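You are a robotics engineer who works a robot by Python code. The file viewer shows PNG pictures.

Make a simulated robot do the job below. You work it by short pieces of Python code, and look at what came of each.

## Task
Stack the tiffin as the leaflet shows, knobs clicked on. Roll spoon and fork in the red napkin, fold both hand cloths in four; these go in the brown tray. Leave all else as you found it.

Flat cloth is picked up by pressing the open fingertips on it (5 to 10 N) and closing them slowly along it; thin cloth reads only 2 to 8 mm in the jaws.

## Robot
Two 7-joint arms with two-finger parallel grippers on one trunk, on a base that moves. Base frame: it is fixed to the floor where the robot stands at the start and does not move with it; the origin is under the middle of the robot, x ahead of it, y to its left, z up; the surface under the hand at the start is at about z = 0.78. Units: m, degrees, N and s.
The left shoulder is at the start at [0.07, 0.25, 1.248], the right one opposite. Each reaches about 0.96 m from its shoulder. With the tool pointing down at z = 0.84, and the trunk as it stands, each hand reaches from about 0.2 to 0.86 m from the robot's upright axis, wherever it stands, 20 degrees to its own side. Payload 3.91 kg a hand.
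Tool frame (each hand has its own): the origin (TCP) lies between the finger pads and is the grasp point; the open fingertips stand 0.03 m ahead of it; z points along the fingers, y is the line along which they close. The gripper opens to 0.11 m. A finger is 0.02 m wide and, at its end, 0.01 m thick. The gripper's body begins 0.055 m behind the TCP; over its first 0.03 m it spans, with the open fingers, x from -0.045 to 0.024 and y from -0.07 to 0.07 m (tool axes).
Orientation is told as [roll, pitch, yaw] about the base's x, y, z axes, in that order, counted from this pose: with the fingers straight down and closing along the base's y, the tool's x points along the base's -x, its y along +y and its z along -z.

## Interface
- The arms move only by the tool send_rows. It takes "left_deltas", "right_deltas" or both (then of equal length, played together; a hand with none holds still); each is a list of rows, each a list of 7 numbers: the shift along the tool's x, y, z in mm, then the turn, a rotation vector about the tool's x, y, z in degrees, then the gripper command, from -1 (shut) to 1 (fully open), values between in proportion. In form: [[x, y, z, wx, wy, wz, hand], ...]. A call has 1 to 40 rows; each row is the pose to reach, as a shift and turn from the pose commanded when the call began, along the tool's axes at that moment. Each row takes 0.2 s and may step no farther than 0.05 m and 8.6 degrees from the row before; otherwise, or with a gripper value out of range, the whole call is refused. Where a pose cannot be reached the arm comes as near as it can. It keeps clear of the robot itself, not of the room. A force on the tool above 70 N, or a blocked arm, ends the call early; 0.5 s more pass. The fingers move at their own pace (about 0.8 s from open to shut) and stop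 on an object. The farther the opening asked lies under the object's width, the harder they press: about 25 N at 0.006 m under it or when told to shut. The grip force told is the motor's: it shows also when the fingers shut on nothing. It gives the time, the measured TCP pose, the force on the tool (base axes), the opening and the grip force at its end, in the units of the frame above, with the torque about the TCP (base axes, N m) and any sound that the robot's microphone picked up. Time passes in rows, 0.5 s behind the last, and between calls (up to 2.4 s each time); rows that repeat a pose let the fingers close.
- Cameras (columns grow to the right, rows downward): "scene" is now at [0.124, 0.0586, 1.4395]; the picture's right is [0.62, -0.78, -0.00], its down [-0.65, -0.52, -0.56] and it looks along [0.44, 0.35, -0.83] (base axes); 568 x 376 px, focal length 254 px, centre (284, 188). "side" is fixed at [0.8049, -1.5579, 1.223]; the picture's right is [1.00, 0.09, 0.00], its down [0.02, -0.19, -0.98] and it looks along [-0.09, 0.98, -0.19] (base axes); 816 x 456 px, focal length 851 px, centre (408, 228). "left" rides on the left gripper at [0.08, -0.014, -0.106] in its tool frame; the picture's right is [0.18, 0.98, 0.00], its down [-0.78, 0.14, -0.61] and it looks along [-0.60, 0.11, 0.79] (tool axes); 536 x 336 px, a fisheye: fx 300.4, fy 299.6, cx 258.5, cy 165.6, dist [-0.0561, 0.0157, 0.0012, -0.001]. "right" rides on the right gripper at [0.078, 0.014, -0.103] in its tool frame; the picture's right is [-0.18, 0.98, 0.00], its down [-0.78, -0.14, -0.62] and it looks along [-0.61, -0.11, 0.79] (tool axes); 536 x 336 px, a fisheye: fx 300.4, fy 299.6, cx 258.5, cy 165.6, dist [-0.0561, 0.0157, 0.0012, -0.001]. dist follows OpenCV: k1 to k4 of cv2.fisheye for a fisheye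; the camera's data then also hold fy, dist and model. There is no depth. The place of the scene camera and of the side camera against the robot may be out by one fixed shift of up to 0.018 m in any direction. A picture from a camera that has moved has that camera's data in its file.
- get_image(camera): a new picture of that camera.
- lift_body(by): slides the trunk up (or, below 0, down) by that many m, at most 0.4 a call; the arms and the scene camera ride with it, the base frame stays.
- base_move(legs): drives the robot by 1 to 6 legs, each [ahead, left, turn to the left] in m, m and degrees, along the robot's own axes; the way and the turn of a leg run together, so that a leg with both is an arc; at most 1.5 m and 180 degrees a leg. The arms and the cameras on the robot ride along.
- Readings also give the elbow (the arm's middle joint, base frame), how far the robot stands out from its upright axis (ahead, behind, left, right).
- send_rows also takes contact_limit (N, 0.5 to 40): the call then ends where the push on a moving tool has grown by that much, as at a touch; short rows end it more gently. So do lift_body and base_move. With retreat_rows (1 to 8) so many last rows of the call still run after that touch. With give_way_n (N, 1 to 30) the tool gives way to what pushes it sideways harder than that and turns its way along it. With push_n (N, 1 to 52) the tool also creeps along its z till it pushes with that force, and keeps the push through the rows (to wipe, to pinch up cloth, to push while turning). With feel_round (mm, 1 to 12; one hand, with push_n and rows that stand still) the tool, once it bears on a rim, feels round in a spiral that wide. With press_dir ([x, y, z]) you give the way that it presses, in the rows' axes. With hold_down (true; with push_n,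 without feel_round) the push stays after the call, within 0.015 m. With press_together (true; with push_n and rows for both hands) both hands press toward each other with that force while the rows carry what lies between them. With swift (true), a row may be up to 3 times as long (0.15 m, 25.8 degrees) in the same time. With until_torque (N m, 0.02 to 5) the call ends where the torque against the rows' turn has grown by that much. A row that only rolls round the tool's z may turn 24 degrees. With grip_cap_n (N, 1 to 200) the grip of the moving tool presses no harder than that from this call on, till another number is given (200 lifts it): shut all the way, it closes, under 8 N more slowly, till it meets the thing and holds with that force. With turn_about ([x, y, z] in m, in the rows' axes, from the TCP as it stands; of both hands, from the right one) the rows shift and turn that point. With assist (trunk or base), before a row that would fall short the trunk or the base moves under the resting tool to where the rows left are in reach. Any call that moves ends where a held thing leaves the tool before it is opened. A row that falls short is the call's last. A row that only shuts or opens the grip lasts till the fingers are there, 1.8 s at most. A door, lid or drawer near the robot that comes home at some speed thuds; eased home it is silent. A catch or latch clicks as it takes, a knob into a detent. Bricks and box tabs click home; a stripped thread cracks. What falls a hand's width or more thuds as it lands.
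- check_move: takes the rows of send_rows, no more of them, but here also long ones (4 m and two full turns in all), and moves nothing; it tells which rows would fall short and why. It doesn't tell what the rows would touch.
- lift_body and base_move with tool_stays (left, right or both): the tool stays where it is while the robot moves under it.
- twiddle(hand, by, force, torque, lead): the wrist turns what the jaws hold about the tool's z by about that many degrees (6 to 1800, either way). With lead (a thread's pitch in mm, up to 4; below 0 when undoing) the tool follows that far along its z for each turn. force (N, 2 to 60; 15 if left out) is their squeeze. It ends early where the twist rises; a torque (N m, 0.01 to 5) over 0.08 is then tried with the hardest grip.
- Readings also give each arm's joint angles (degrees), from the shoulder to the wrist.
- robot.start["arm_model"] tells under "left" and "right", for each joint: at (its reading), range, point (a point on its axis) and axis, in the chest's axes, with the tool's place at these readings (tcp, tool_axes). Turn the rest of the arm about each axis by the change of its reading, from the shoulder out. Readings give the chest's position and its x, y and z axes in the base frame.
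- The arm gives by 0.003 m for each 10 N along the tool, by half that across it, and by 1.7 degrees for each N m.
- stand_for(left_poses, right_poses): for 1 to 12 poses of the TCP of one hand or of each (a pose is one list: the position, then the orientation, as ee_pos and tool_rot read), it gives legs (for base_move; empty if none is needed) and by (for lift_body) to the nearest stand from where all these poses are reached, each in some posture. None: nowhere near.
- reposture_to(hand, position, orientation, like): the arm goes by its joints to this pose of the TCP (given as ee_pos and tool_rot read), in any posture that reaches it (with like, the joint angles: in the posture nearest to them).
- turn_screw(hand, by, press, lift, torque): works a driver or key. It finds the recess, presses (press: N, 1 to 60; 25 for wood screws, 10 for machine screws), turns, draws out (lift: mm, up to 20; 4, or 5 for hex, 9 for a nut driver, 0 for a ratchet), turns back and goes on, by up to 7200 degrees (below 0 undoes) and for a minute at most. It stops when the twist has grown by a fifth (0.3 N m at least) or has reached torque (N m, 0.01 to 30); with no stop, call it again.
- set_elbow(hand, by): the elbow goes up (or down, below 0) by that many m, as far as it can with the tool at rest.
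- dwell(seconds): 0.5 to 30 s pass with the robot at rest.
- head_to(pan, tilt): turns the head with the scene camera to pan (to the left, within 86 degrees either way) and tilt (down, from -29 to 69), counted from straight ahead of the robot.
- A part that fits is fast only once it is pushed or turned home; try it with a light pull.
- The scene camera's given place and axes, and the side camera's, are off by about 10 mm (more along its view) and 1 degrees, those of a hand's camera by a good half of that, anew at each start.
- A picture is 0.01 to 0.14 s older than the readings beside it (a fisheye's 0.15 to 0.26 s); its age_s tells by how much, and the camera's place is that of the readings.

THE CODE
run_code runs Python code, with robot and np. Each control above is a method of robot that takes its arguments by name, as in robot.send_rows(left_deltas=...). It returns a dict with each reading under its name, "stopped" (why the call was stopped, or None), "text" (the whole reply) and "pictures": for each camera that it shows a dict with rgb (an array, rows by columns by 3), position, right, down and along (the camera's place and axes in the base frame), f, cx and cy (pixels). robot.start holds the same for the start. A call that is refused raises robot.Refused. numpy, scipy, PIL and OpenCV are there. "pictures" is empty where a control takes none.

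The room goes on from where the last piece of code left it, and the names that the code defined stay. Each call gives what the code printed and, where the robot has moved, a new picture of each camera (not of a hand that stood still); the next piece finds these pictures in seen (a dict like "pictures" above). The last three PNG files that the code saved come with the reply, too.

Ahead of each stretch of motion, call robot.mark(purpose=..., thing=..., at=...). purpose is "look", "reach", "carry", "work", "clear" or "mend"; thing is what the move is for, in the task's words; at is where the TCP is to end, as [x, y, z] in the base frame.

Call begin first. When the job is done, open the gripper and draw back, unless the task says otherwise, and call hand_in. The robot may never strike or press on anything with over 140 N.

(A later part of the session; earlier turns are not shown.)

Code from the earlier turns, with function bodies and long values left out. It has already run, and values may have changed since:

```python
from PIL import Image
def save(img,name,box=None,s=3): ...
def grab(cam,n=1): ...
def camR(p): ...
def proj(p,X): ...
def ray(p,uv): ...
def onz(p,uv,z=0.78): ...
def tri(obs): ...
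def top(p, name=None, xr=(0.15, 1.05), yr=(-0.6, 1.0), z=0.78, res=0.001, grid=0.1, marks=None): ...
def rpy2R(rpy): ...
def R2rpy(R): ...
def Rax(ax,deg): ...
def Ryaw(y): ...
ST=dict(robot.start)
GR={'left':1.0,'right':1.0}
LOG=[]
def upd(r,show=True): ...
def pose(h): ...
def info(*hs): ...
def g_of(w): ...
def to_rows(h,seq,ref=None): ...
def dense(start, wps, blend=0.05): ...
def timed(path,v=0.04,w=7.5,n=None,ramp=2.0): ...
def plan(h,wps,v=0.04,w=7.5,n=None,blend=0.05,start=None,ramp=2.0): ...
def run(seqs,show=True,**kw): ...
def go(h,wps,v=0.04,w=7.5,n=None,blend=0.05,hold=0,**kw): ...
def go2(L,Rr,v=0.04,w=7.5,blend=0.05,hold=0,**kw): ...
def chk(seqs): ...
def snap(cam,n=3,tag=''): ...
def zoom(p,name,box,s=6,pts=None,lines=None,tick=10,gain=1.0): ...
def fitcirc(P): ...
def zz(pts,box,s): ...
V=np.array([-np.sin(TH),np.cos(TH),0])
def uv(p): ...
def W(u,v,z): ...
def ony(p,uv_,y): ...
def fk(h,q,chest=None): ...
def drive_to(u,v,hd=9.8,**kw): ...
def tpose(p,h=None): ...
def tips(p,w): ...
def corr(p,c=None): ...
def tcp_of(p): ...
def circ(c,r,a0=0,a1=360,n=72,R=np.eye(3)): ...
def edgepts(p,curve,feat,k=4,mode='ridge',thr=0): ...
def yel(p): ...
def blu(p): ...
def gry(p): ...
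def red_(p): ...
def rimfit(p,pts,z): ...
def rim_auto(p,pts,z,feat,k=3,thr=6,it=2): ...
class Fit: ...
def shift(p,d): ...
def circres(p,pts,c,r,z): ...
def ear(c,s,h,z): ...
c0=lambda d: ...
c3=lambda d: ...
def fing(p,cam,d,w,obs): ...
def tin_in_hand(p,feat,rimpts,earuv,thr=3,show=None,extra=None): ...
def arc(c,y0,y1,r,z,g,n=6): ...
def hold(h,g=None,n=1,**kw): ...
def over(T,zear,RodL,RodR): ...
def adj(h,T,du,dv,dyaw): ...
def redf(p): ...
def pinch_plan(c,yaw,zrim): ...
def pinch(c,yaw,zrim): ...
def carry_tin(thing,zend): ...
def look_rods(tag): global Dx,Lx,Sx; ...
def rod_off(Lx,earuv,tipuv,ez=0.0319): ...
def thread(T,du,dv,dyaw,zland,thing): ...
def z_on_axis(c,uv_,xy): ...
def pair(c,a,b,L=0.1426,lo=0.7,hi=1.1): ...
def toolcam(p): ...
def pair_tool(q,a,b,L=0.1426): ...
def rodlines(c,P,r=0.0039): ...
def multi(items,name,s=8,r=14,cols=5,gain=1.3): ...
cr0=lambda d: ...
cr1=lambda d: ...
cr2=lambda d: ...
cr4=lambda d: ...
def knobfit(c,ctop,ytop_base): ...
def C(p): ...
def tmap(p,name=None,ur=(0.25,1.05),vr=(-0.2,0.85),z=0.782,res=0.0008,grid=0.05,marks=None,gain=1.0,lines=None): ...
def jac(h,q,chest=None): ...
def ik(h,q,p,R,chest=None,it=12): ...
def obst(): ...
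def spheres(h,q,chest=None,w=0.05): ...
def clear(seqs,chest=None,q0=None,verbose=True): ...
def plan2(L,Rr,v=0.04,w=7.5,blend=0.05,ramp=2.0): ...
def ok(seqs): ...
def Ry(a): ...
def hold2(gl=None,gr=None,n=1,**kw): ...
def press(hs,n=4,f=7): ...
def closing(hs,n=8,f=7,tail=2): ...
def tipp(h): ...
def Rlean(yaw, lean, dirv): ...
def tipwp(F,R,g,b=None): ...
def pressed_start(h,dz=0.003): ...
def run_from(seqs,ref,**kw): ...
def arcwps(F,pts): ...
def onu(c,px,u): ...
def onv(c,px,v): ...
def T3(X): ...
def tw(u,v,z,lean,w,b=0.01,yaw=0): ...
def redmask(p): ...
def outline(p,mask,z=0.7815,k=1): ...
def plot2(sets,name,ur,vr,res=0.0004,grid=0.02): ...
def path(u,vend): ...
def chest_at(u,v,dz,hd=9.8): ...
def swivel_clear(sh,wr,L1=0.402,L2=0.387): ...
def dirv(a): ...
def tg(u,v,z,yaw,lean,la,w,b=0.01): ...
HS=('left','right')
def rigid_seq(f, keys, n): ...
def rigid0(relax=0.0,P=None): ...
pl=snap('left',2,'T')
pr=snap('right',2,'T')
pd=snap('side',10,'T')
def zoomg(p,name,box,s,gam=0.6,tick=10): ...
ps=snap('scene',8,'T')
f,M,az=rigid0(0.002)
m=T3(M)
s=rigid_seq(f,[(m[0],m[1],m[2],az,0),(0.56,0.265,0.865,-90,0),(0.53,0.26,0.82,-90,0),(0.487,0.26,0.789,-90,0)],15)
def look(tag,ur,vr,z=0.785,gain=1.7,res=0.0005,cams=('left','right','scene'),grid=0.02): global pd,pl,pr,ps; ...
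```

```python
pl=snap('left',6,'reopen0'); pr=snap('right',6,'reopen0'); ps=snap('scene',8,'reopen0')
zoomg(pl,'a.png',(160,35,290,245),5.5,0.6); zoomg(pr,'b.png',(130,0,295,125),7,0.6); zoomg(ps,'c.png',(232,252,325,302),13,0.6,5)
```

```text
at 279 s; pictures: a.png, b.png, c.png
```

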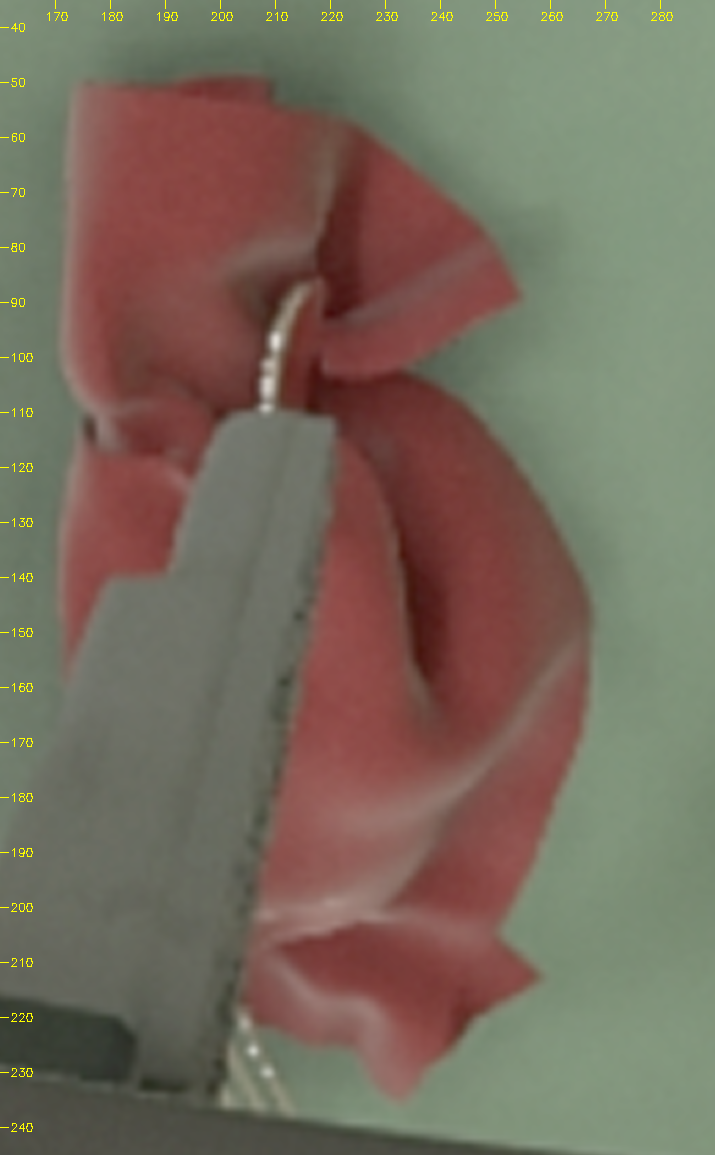

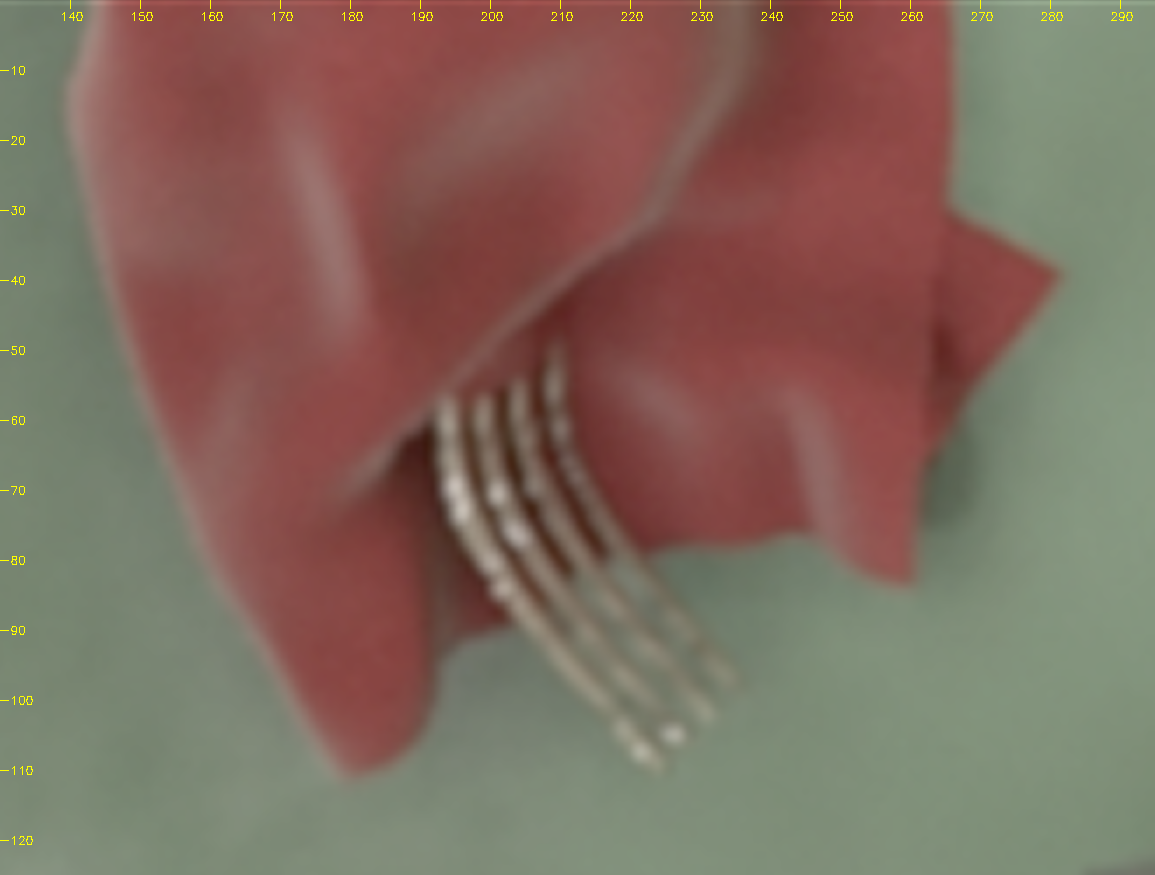

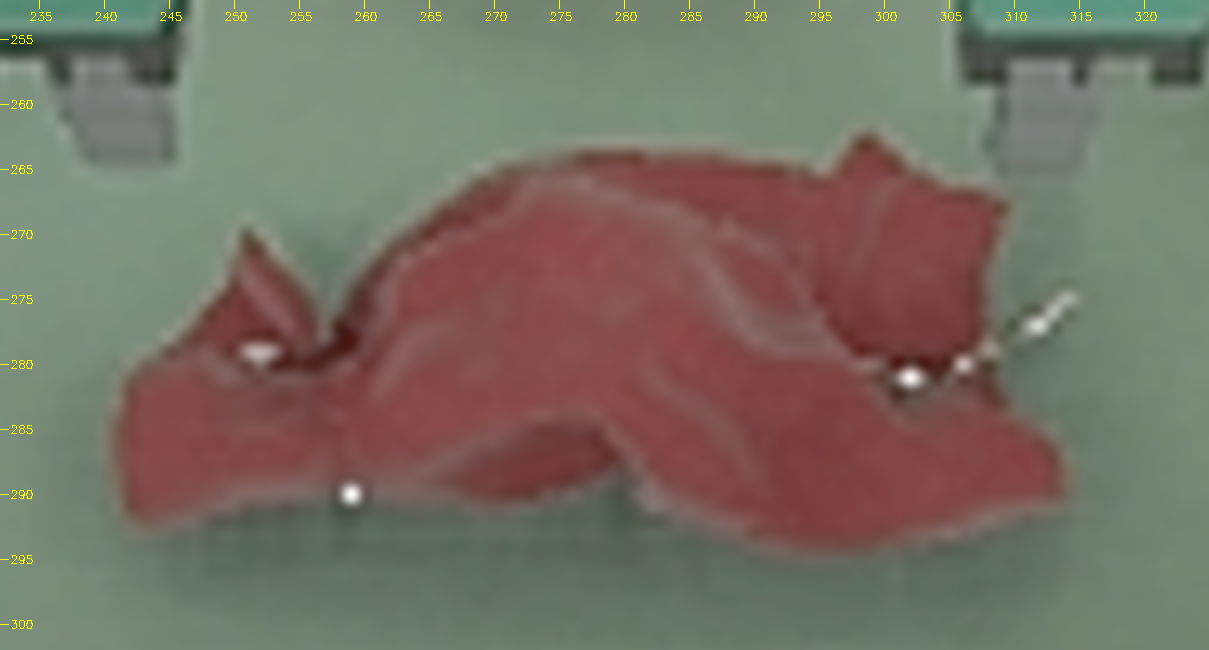

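```python
cl,cr,cs=C(pl),C(pr),C(ps)
for nm,obs in [('Bleft corner',[(cl,(254.5,88.5)),(cs,(251,269.5))]),('handle end',[(cl,(218,86)),(cs,(250,279))]),('tine top tip',[(cr,(224,109)),(cs,(314.3,274.5))]),
               ('corner1',[(cr,(281.5,39)),(cl,(258,212.5)),(cs,(298.7,262.3))]),('corner2',[(cr,(260,83)),(cl,(233,235.5)),(cs,(309.5,267))]),('nose',[(cr,(181,110)),(cs,(313.8,289))]),
               ('glint',[(cl,(176,113)),(cs,(259,290))]),('tine base',[(cr,(194,57)),(cs,(298,280))]),('tube end near',[(cl,(174,50)),(cs,(242,292))]),('tube end far',[(cl,(222,57)),(cs,(243,280))])]:
    X,e=tri(obs); print(nm,T3(X),e)
for px,z in [((224,109),0.806),((235,97),0.783),((194,70),0.806),((211,62),0.783),((203,87),0.806)]: print(px,T3(onz(cr,px,z)))
```

```text
Bleft corner [0.527  0.3521 0.7974] [array([ 0.2, -0. ]), array([0. , 0.1])]
handle end [0.4975 0.3513 0.7986] [array([-1.3, -1.9]), array([ 0.4, -0.4])]
tine top tip [0.5051 0.1564 0.8064] [array([0.4, 0.2]), array([-0.1,  0.1])]
corner1 [0.5591 0.2006 0.7804] [array([-1.8,  1.1]), array([ 1.3, -0.4]), array([-0.1, -0.1])]
corner2 [0.5358 0.168  0.7925] [array([-1.3,  1.1]), array([ 1.5, -0. ]), array([-0.1,  0.2])]
nose [0.4651 0.1596 0.7972] [array([-0.3, -0.7]), array([ 0.2, -0.1])]
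glint [0.4648 0.3216 0.7971] [array([-1.5, -2.1]), array([ 0.5, -0.6])]
tine base [0.4908 0.2056 0.8017] [array([-0.2, -0.9]), array([ 0.2, -0. ])]
tube end near [0.4597 0.3735 0.792 ] [array([-0.1, -0.5]), array([ 0.1, -0. ])]
tube end far [0.497  0.3734 0.7922] [array([-1.1, -1.8]), array([ 0.4, -0.4])]
(224, 109) [0.5047 0.1565 0.806 ]
(235, 97) [0.5123 0.1555 0.783 ]
(194, 70) [0.4891 0.1954 0.806 ]
(211, 62) [0.499  0.1923 0.783 ]
(203, 87) [0.4925 0.1794 0.806 ]
at 279 s; pictures: none, as the robot has not moved
```

```python
L=[tg(0.481,0.372,0.83,-90,0,0,0.062,0.02),tg(0.479,0.372,0.7825,-90,0,0,0.062)]
Rr=[tg(0.5035,0.163,0.835,-61.5,0,0,0.024,0.02),tg(0.5035,0.163,0.787,-61.5,0,0,0.024)]
s=plan2(L,Rr,v=0.025,ramp=2)
if ok(s):
    robot.mark(purpose='mend',thing='fork',at=list(map(float,Rr[-1][0]))); run(s)
    rows={h+'_deltas':[[0,0,0,0,0,0,float(g)] for g in list(np.linspace(GR[h],-1,5)[1:])+[-1]] for h in HS}
    r=upd(robot.send_rows(**rows,grip_cap_n=200)); GR['left']=GR['right']=-1; info()
```

```text
clear {('left', 'table'): (0.079, 7), ('right', 'leaflet'): (0.099, 7, 10), ('right', 'table'): (0.084, 7), 'arms': (0.05, 0, (19, 17))} ik err 0.0001 {'left': array([  76.,   26., -129.,  103.,   62.,  -52.,    1.]), 'right': array([  57.,   28., -100.,   98., -124.,   71.,  -40.])}
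every row is in reach
t 280.7 stopped: None
   > left joints allow a turn about the tool's z of: [180.0, -250.0]
   > right joints allow a turn about the tool's z of: [250.0, -150.0]
left p [0.4081, 0.4486, 0.8123] rot [-0.2, 0.0, -80.0] F [0.6, 0.5, 0.4] T [-0.07, 0.08, 0.0] w 0.0612 gf 0.0 
    q [73.2, 28.4, -123.9, 103.7, 60.9, -55.3, -0.7] elbow [0.3318, 0.738, 1.2229]
right p [0.4686, 0.2473, 0.817] rot [0.0, -0.6, -51.8] F [0.2, 0.3, 0.2] T [-0.02, 0.04, -0.01] w 0.0254 gf 0.0 
    q [57.4, 27.5, -100.2, 98.2, -124.6, 71.7, -39.0] elbow [0.4411, -0.0991, 1.1381]
t 287.8 stopped: None
   > left joints allow a turn about the tool's z of: [180.0, -250.0]
   > right joints allow a turn about the tool's z of: [250.0, -150.0]
left p [0.4078, 0.4483, 0.8134] rot [-0.1, -0.1, -80.0] F [0.3, 0.2, 0.7] T [-0.06, 0.03, 0.0] w 0.005 gf 2.5 
    q [73.3, 28.5, -123.9, 103.9, 60.6, -55.4, -0.5] elbow [0.332, 0.739, 1.2231]
right p [0.4686, 0.2464, 0.8167] rot [-0.3, -0.5, -51.8] F [0.4, 0.3, 0.0] T [-0.04, 0.07, 0.01] w 0.0016 gf 25.5 
    q [57.4, 27.6, -100.1, 98.2, -124.2, 71.7, -39.2] elbow [0.4411, -0.0989, 1.139]
at 288 s; pictures: scene, right, left, side
```

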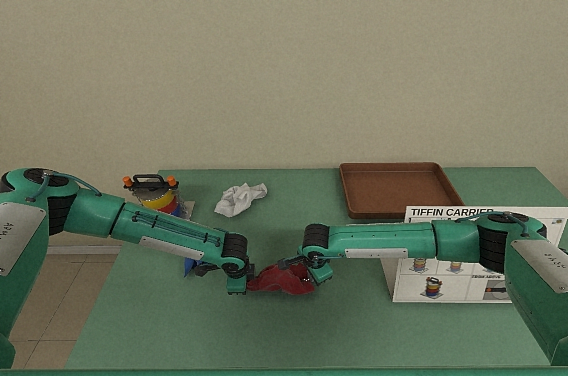

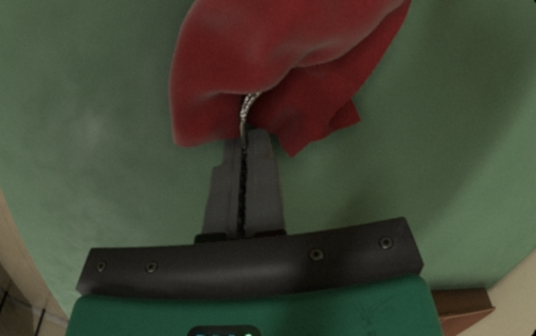

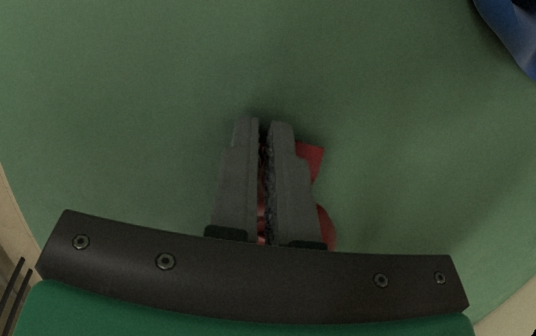

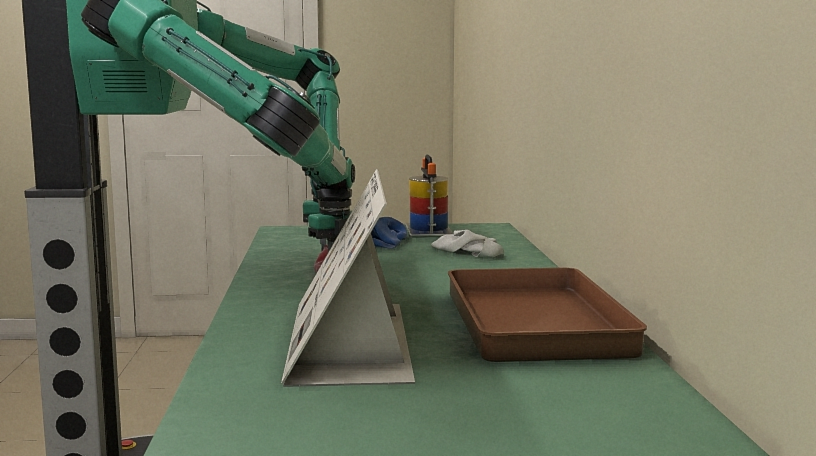

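```python
r=hold('left',-1,1)
L=[tg(0.479,0.50,0.788,-90,0,0,0)]; Rr=[tg(0.5035,0.065,0.791,-61.5,0,0,0)]
s=plan2(L,Rr,v=0.012,ramp=1.5)
if ok(s) and ST['left_gripper_force']>15:
    robot.mark(purpose='mend',thing='fork',at=list(map(float,Rr[-1][0]))); r=run(s,contact_limit=10)
look('fork out',(0.40,0.62),(0.0,0.55),res=0.0006)
```

```text
t 288.1 stopped: None
   > left joints allow a turn about the tool's z of: [180.0, -250.0]
left p [0.4078, 0.4483, 0.8134] rot [-0.1, -0.1, -80.0] F [0.3, 0.2, 0.7] T [-0.06, 0.02, 0.0] w 0.005 gf 3.0 
    q [73.3, 28.5, -123.9, 103.9, 60.6, -55.4, -0.5] elbow [0.332, 0.739, 1.2231]
clear {('left', 'table'): (0.08, 0), ('right', 'leaflet'): (0.076, 12, 12), ('right', 'table'): (0.083, 0), 'arms': (0.076, 0, (19, 17))} ik err 0.0002 {'left': array([  77.,   44., -129.,  107.,   61.,  -49.,  -13.]), 'right': array([  58.,   40., -101.,  103., -123.,   67.,  -46.])}
every row is in reach
at 288 s; pictures: scene, side, c.png
```

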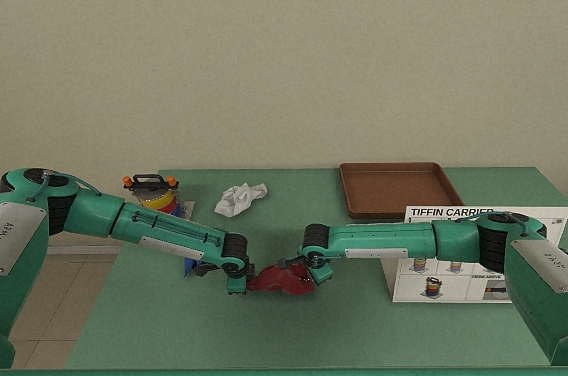

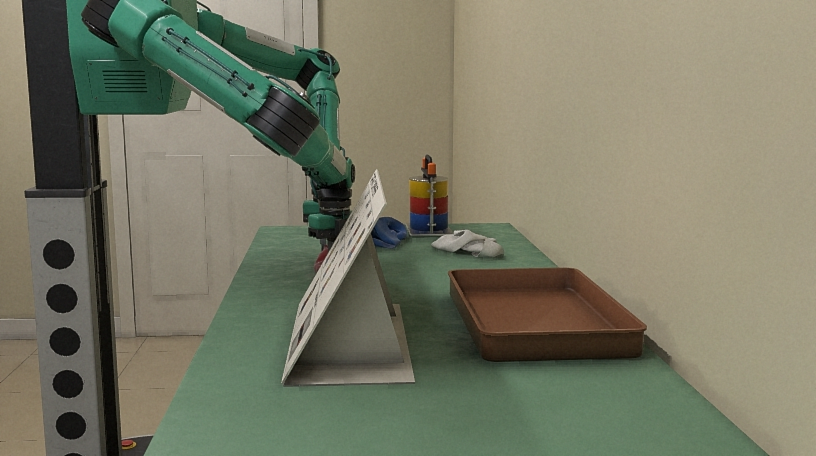

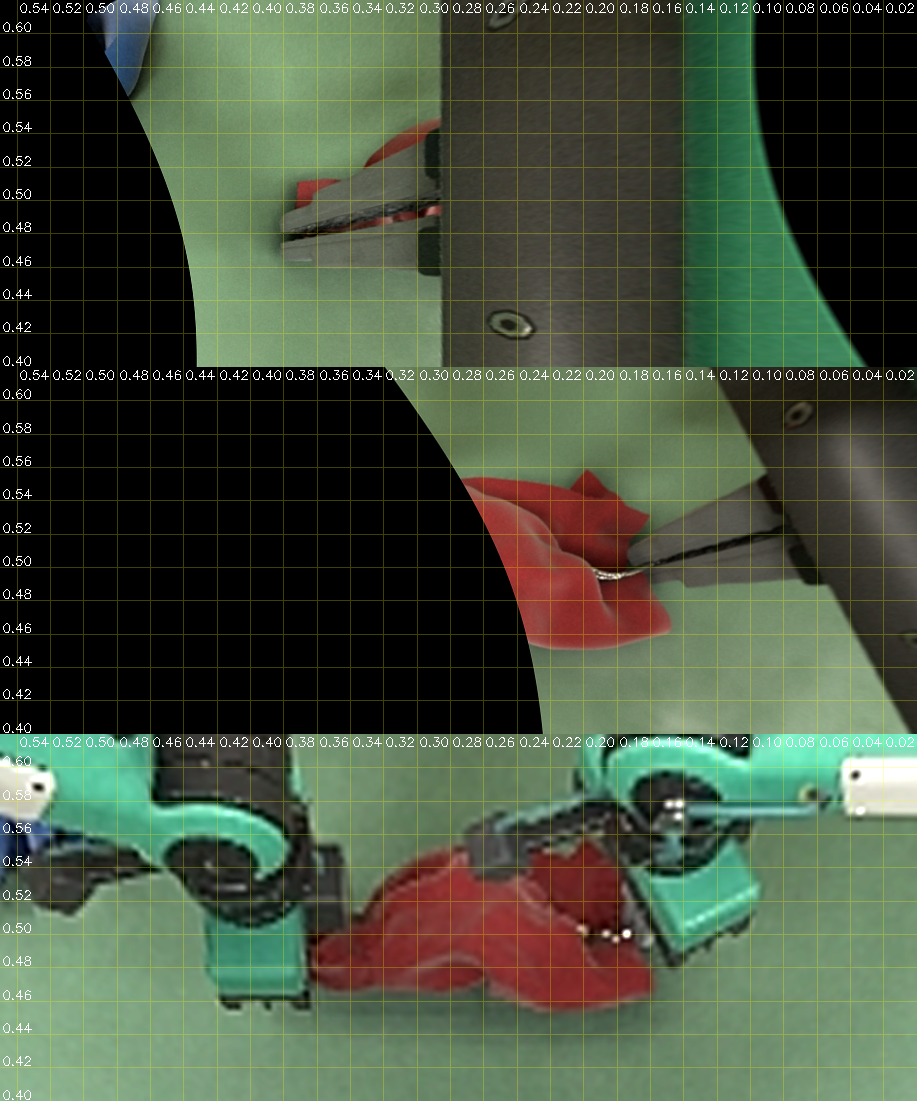

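```python
r=hold('left',-1,2,grip_cap_n=200); print(r['text'])
```

```text
t 288.6 stopped: None
   > left joints allow a turn about the tool's z of: [180.0, -250.0]
left p [0.4078, 0.4483, 0.8134] rot [-0.1, -0.1, -80.0] F [0.4, 0.1, 0.9] T [-0.05, 0.04, 0.01] w 0.005 gf 1.8 
    q [73.3, 28.5, -123.9, 103.9, 60.6, -55.4, -0.5] elbow [0.332, 0.739, 1.2231]
time_s: 288.6
left_ee_pos: [0.4078, 0.4483, 0.8134]
left_tool_rot: [-0.1, -0.1, -80.0]
left_force: [0.4, 0.1, 0.9]
left_mean force: [0.38, 0.16, 0.92]
left_wrist_torque: [-0.05, 0.04, 0.01]
left_grip_width: 0.005
left_gripper_force: 1.8
left_joint angles: [73.3, 28.5, -123.9, 103.9, 60.6, -55.4, -0.5]
left_elbow: [0.332, 0.739, 1.2231]
right_ee_pos: [0.4686, 0.2464, 0.8167]
right_tool_rot: [-0.3, -0.5, -51.8]
right_force: [0.3, 0.3, 0.0]
right_mean force: [0.34, 0.32, 0.01]
right_wrist_torque: [-0.03, 0.06, 0.0]
right_grip_width: 0.0016
right_gripper_force: 25.0
right_joint angles: [57.4, 27.6, -100.1, 98.2, -124.2, 71.7, -39.2]
right_elbow: [0.4411, -0.0989, 1.139]
left joints allow a turn about the tool's z of: [180.0, -250.0]
trunk travel left (down, up): [-0.772, 0.168]
robot x, y, heading: [0.0009, 0.2475, 10.1]
stands out: [0.52, 0.29, 0.51, 0.49]
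chest position: [0.0056, 0.2488, 1.3369]
chest axes: [[0.985, 0.1724, -0.0038], [-0.1724, 0.985, -0.0001], [0.0037, 0.0007, 1.0]]
head pan, tilt: [0.0, 46.9]
at 289 s; pictures: scene, side
```

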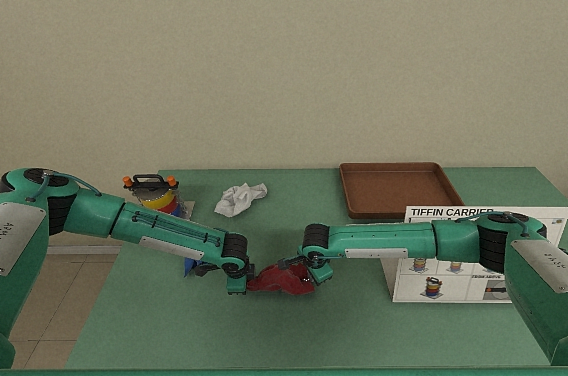

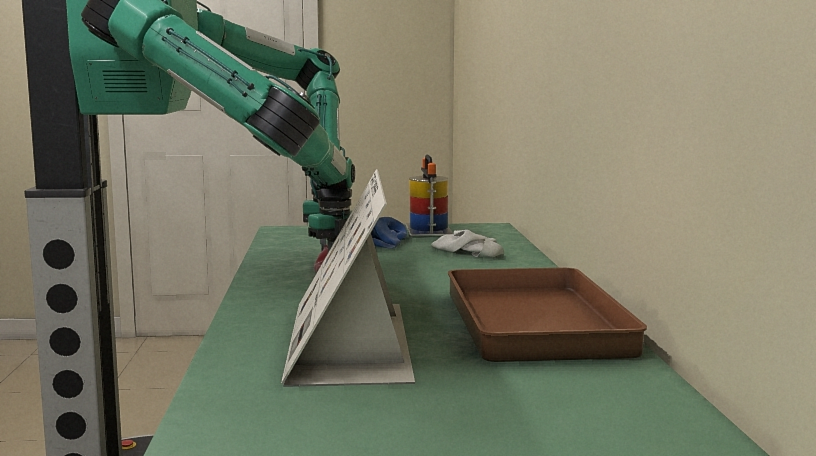

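```python
robot.mark(purpose='mend',thing='fork',at=list(map(float,Rr[-1][0]))); r=run(s,contact_limit=10)
look('fork out',(0.40,0.62),(0.0,0.55),res=0.0006,grid=0.05)
```

```text
t 290.6 stopped: stopped in row 4 (left hand): the force on the tool changed by as much as was asked; the commanded pose now lies on the row's line, as far along as the tool got
   > left joints allow a turn about the tool's z of: [180.0, -250.0]
   > right joints allow a turn about the tool's z of: [250.0, -150.0]
   > stopped in row 4 (left hand): the force on the tool changed by as much as was asked; the commanded pose now lies on the row's line, as far along as the tool got
left p [0.4051, 0.4723, 0.8148] rot [0.1, -0.5, -80.0] F [1.9, -2.8, 0.7] T [-0.13, 0.05, 0.01] w 0.0028 gf 25.6 
    q [73.6, 32.0, -124.2, 105.1, 60.1, -54.3, -2.6] elbow [0.3178, 0.7578, 1.2287]
right p [0.4709, 0.2286, 0.8179] rot [0.1, 0.2, -51.3] F [-0.8, 3.1, 0.2] T [0.05, 0.1, 0.09] w 0.0016 gf 25.2 
    q [57.4, 30.4, -100.1, 99.7, -124.2, 70.3, -40.9] elbow [0.4369, -0.118, 1.143]
at 291 s; pictures: scene, right, left, side, c.png
```

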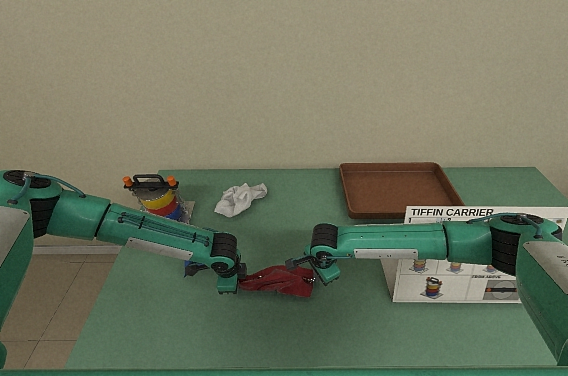

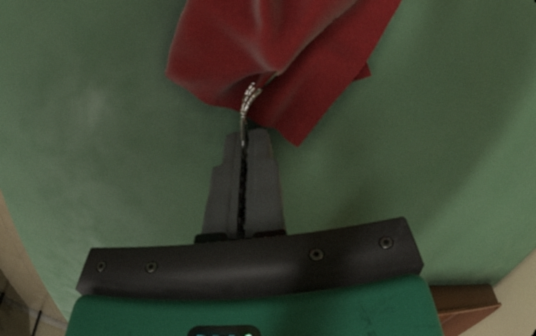

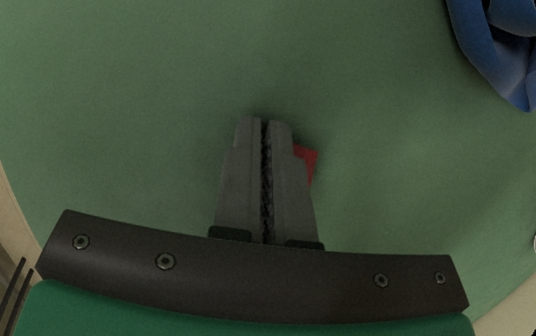

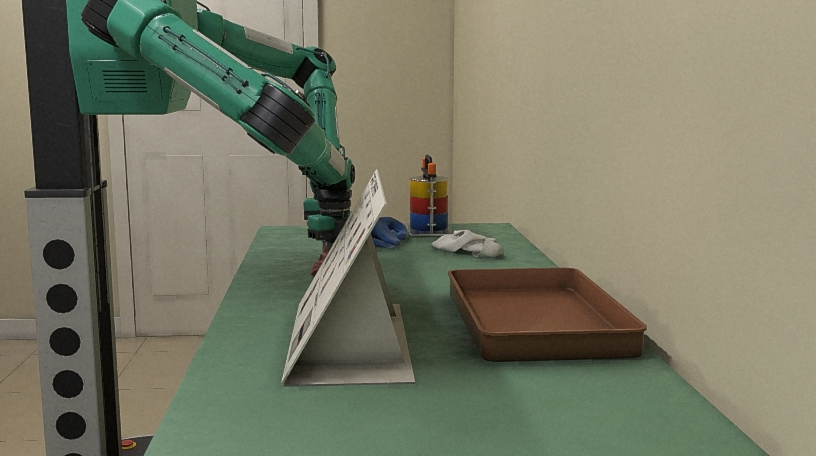

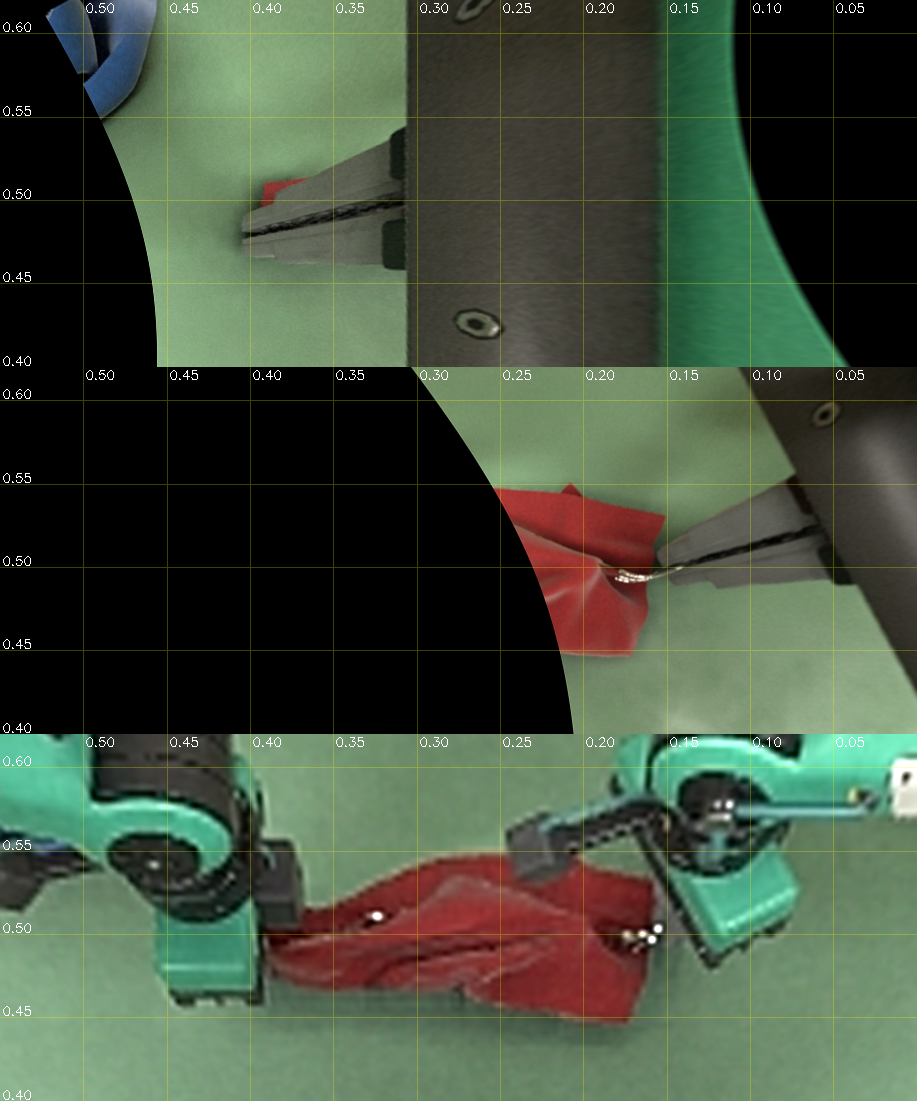

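```python
pr=snap('right',6,'snag'); ps=snap('scene',10,'snag')
zoomg(pr,'b.png',(160,0,400,160),5,0.6); zoomg(ps,'c.png',(228,252,325,302),13,0.6,5)
```

```text
at 291 s; pictures: b.png, c.png
```

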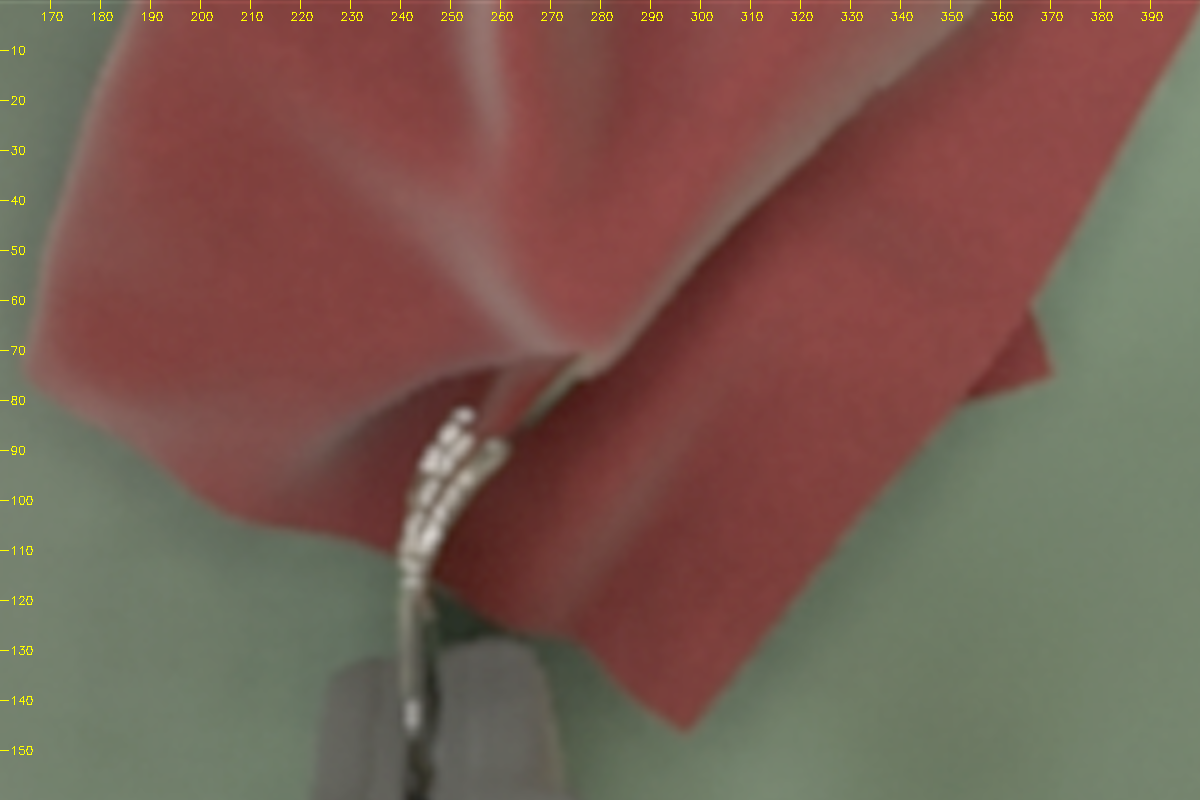

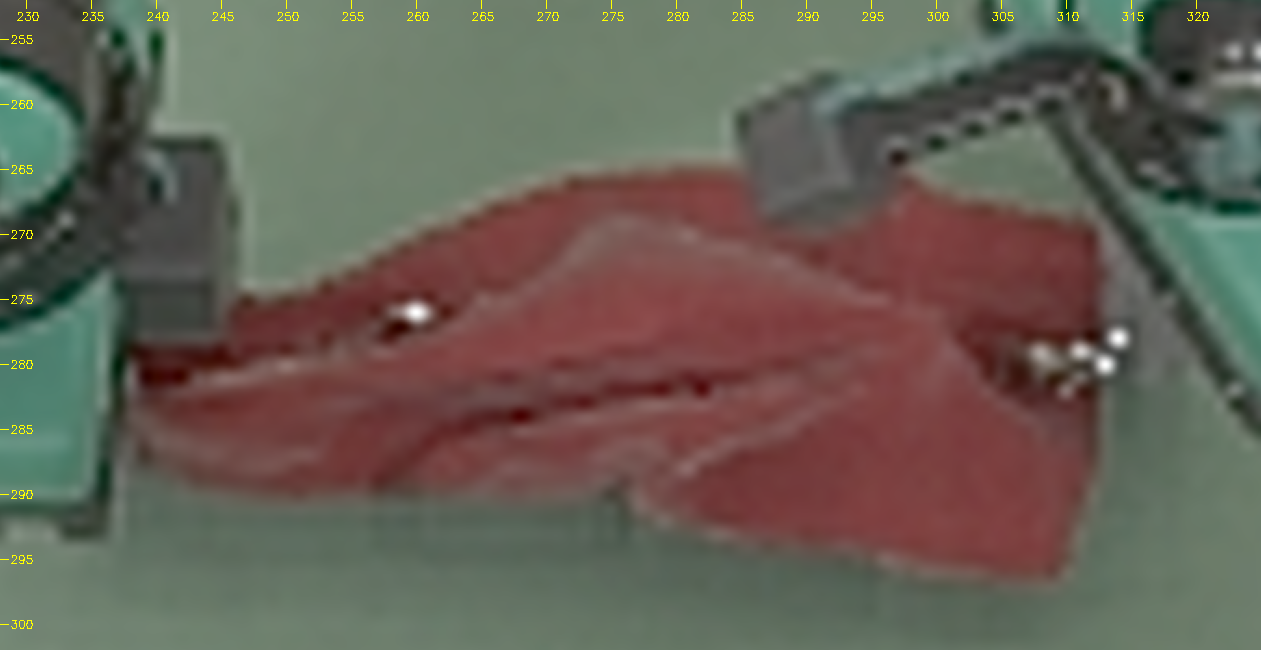

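```python
GR['left']=GR['right']=-1
s=plan2(L,Rr,v=0.012,ramp=1.5)
r=run(s,contact_limit=16)
pr=snap('right',3,'snag'); ps=snap('scene',6,'snag')
zoomg(pr,'b.png',(100,0,500,200),3,0.6,20); zoomg(ps,'c.png',(190,245,345,305),9,0.6,5)
```

```text
t 295.6 stopped: None
   > left joints allow a turn about the tool's z of: [170.0, -200.0]
   > right joints allow a turn about the tool's z of: [260.0, -140.0]
left p [0.3865, 0.5749, 0.8183] rot [-0.4, 0.5, -80.1] F [0.5, 0.0, 0.3] T [-0.03, 0.07, 0.01] w 0.0028 gf 24.8 
    q [73.7, 45.9, -124.1, 107.2, 60.0, -52.6, -14.6] elbow [0.2498, 0.825, 1.2461]
right p [0.4844, 0.1497, 0.8209] rot [0.0, -0.4, -52.1] F [0.4, 0.2, -0.2] T [-0.04, 0.05, -0.01] w 0.0016 gf 25.2 
    q [57.9, 40.5, -100.5, 103.4, -124.0, 67.5, -45.6] elbow [0.4172, -0.182, 1.1659]
at 296 s; pictures: scene, right, left, side, b.png, c.png
```

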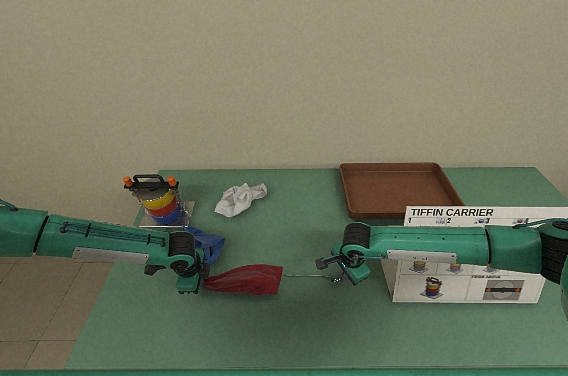

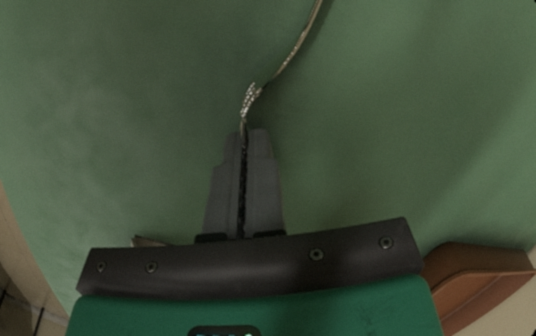

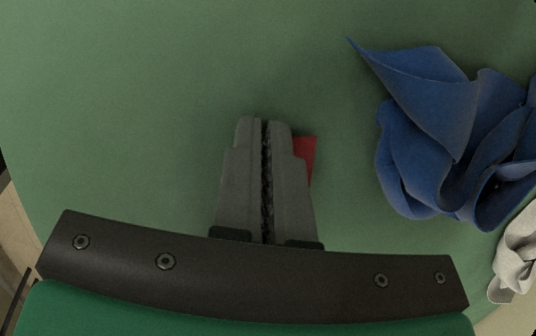

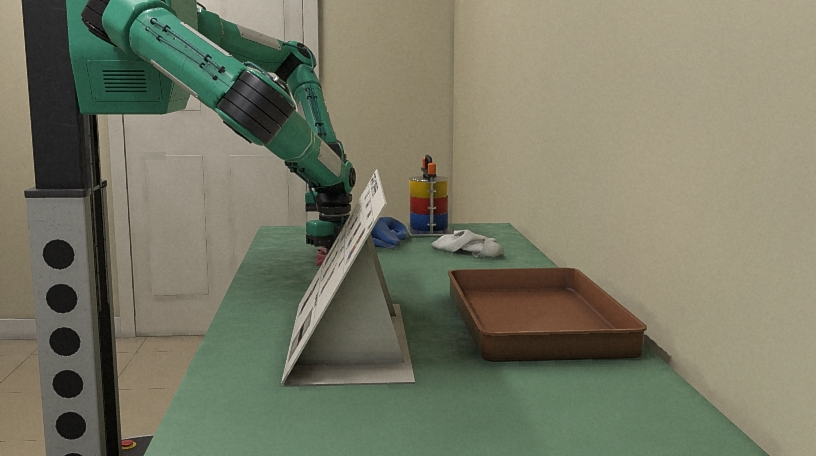

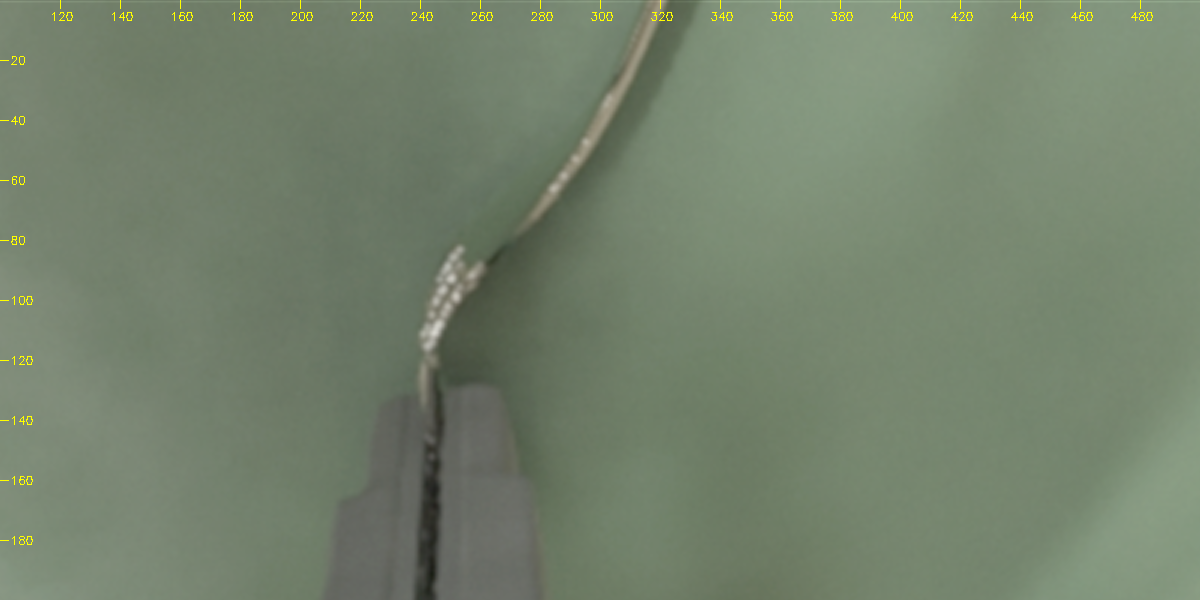

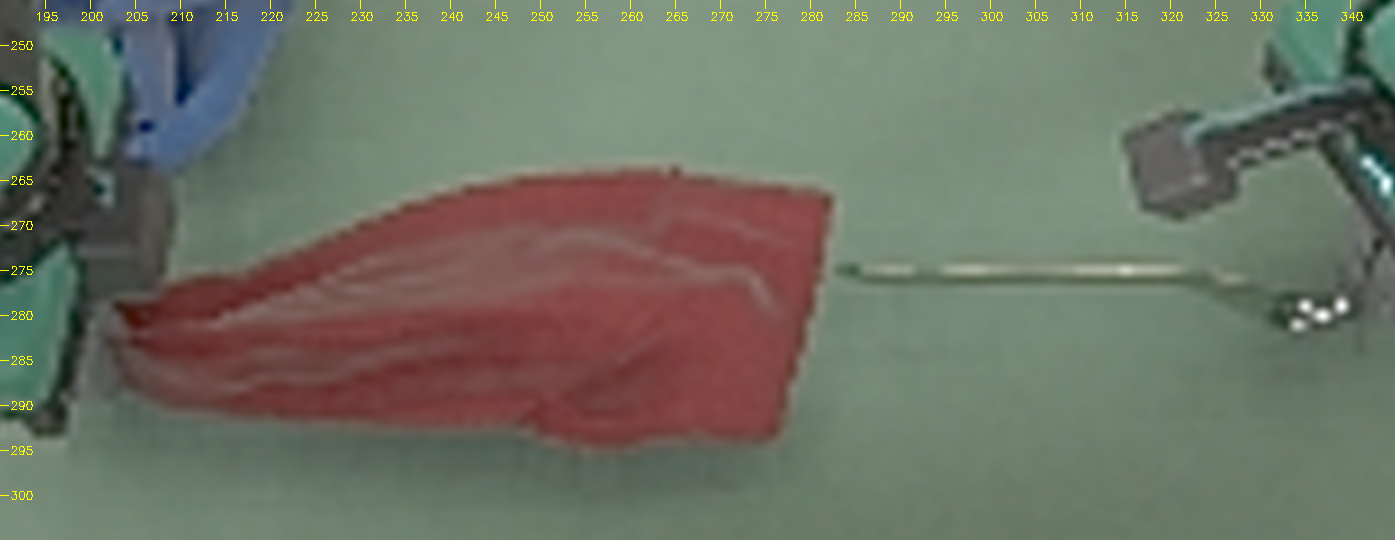

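```python
Rr=[tg(0.53,0.062,0.815,-61.5,8,180,0,0.02),tg(0.68,0.085,0.82,-61.5,42,180,0,0.02),tg(0.705,0.088,0.799,-61.5,45,180,0)]
sR=plan('right',Rr,v=0.03); e=sR[-1]
sR+=[(e[0],e[1],g_of(0.012))]*2
sR+=plan('right',[(e[0]-e[1][:,2]*0.02-V*0.03,e[1],g_of(0.014),0.01),tg(0.64,0.06,0.87,-70,30,180,0.025,0.03),tg(0.525,0.245,0.875,-90,0,0,0.03)],v=0.035,start=sR[-1])
pL,RL=pose('left'); sL=[(pL,RL,g_of(w)) for w in(0.015,0.03)]
sL+=plan('left',[tg(0.479,0.505,0.81,-90,0,0,0.035,0.01),tg(0.497,0.49,0.865,-90,0,0,0.03)],n=7,start=sL[-1])
s={'left':sL,'right':sR}; print(len(sR))
if ok(s):
    robot.mark(purpose='mend',thing='fork',at=list(map(float,Rr[-1][0]))); run(s)
    look('reopen1',(0.42,0.62),(0.18,0.56),res=0.0005)
```

```text
23
clear {('left', 'table'): (0.085, 1), ('right', 'leaflet'): (0.062, 12, 11), ('right', 'tray'): (0.062, 12, 30), ('right', 'table'): (0.043, 8)} ik err 0.0155 {'left': array([  82.,   48., -122.,  113.,   67.,  -58.,  -17.]), 'right': array([  92.,    6., -131.,   97.,  -94.,   50.,    2.])}
right hand would fall short: row 8, 9, 10, 11, 12, 13 (row 8: joint 3, 5 at its end (1 is at the shoulder); short by 0.019 m and 2.0 degrees; another posture of the arm reaches the last pose; with assist the robot looks for a place from which the rows are in reach)
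at 296 s; pictures: scene, side
```

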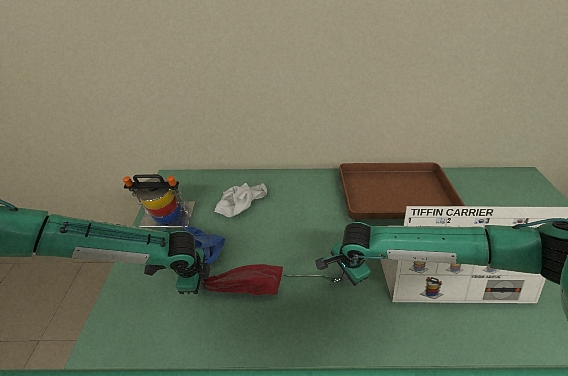

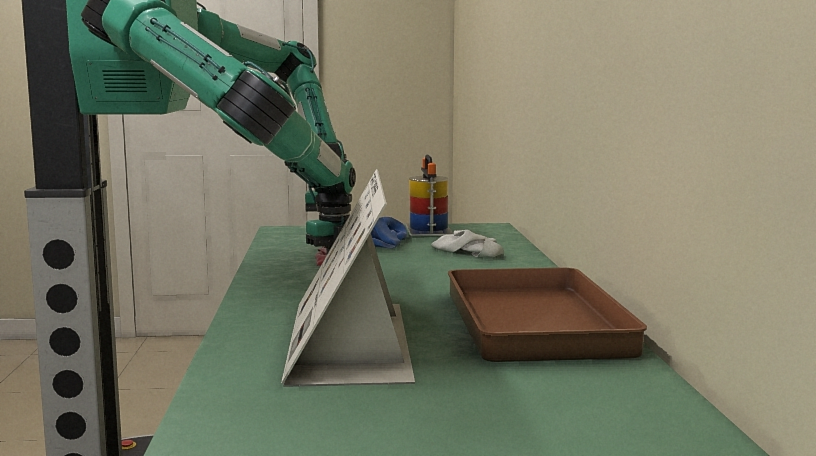

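```python
def forkpark(u,v,ln):
    Rr=[tg(0.53,0.062,0.815,-61.5,6,180,0,0.02),tg(u-0.025,v-0.005,0.818,-61.5,ln-3,180,0,0.02),tg(u,v,0.797,-61.5,ln,180,0)]
    sR=plan('right',Rr,v=0.03); e=sR[-1]
    sR+=[(e[0],e[1],g_of(0.012))]*2
    sR+=plan('right',[(e[0]-e[1][:,2]*0.02-V*0.028,e[1],g_of(0.014),0.01),tg(u-0.06,v-0.02,0.87,-70,ln-15,180,0.025,0.03),tg(0.525,0.245,0.875,-90,0,0,0.03)],v=0.035,start=sR[-1])
    return Rr,sR
for a in [(0.70,0.12,36),(0.70,0.14,40),(0.68,0.12,32)]:
    Rr,sR=forkpark(*a); print(a,ok({'left':sL,'right':sR}))
```

```text
clear {('left', 'table'): (0.085, 1), ('right', 'leaflet'): (0.053, 12, 11), ('right', 'tray'): (0.09, 12, 26), ('right', 'table'): (0.053, 10)} ik err 0.0002 {'left': array([  82.,   48., -122.,  113.,   67.,  -58.,  -17.]), 'right': array([  58.,   19.,  -88.,   97., -121.,   86.,  -10.])}
every row is in reach
(0.7, 0.12, 36) True
clear {('left', 'table'): (0.085, 1), ('right', 'leaflet'): (0.064, 13, 11), ('right', 'table'): (0.046, 9)} ik err 0.0002 {'left': array([  82.,   48., -122.,  113.,   67.,  -58.,  -17.]), 'right': array([  64.,   18.,  -96.,   97., -116.,   80.,   -7.])}
every row is in reach
(0.7, 0.14, 40) True
clear {('left', 'table'): (0.085, 1), ('right', 'leaflet'): (0.059, 12, 11), ('right', 'tray'): (0.098, 12, 30), ('right', 'table'): (0.059, 10)} ik err 0.0002 {'left': array([  82.,   48., -122.,  113.,   67.,  -58.,  -17.]), 'right': array([  58.,   19.,  -89.,   97., -121.,   85.,  -10.])}
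every row is in reach
(0.68, 0.12, 32) True
at 296 s; pictures: scene, side
```

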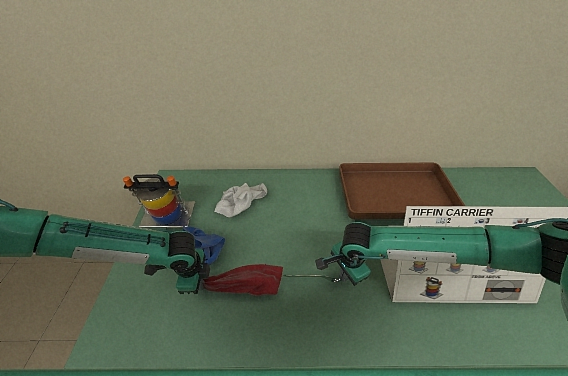

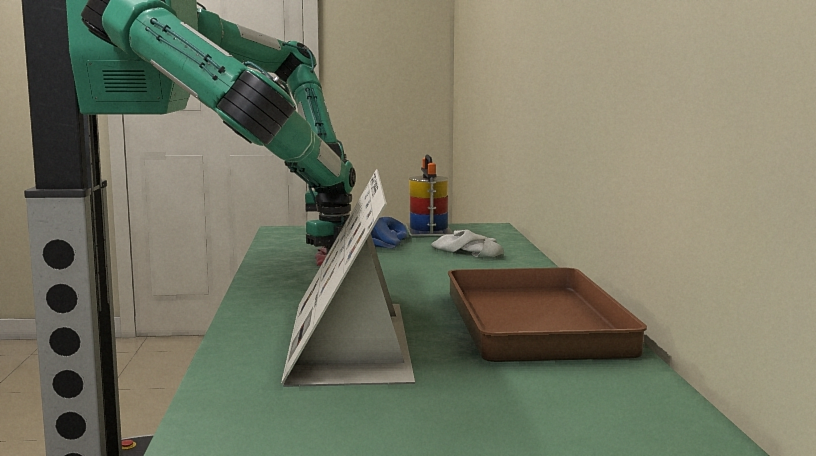

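```python
Rr,sR=forkpark(0.695,0.135,40); s={'left':sL,'right':sR}
if ok(s):
    robot.mark(purpose='mend',thing='fork',at=list(map(float,Rr[-1][0]))); run(s)
    look('reopen1',(0.42,0.62),(0.18,0.56),res=0.0005)
```

```text
clear {('left', 'table'): (0.085, 1), ('right', 'leaflet'): (0.064, 12, 11), ('right', 'table'): (0.046, 8)} ik err 0.0002 {'left': array([  82.,   48., -122.,  113.,   67.,  -58.,  -17.]), 'right': array([  66.,   18.,  -98.,   97., -115.,   79.,   -6.])}
every row is in reach
t 301.0 stopped: None
   > left joints allow a turn about the tool's z of: [160.0, -200.0]
   > right joints allow a turn about the tool's z of: [210.0, -170.0]
left p [0.4057, 0.5679, 0.8947] rot [0.0, -0.1, -80.6] F [0.3, 0.5, 0.2] T [-0.07, 0.04, 0.0] w 0.0308 gf 0.1 
    q [82.2, 48.2, -122.4, 113.7, 66.9, -58.1, -16.7] elbow [0.248, 0.8361, 1.289]
right p [0.4762, 0.3306, 0.905] rot [-0.1, -0.3, -80.2] F [0.3, 0.1, -0.1] T [0.0, 0.05, 0.0] w 0.0296 gf 0.1 
    q [65.1, 18.6, -96.6, 98.1, -116.0, 79.9, -6.6] elbow [0.4751, -0.0329, 1.1719]
at 301 s; pictures: scene, right, left, side, c.png
```

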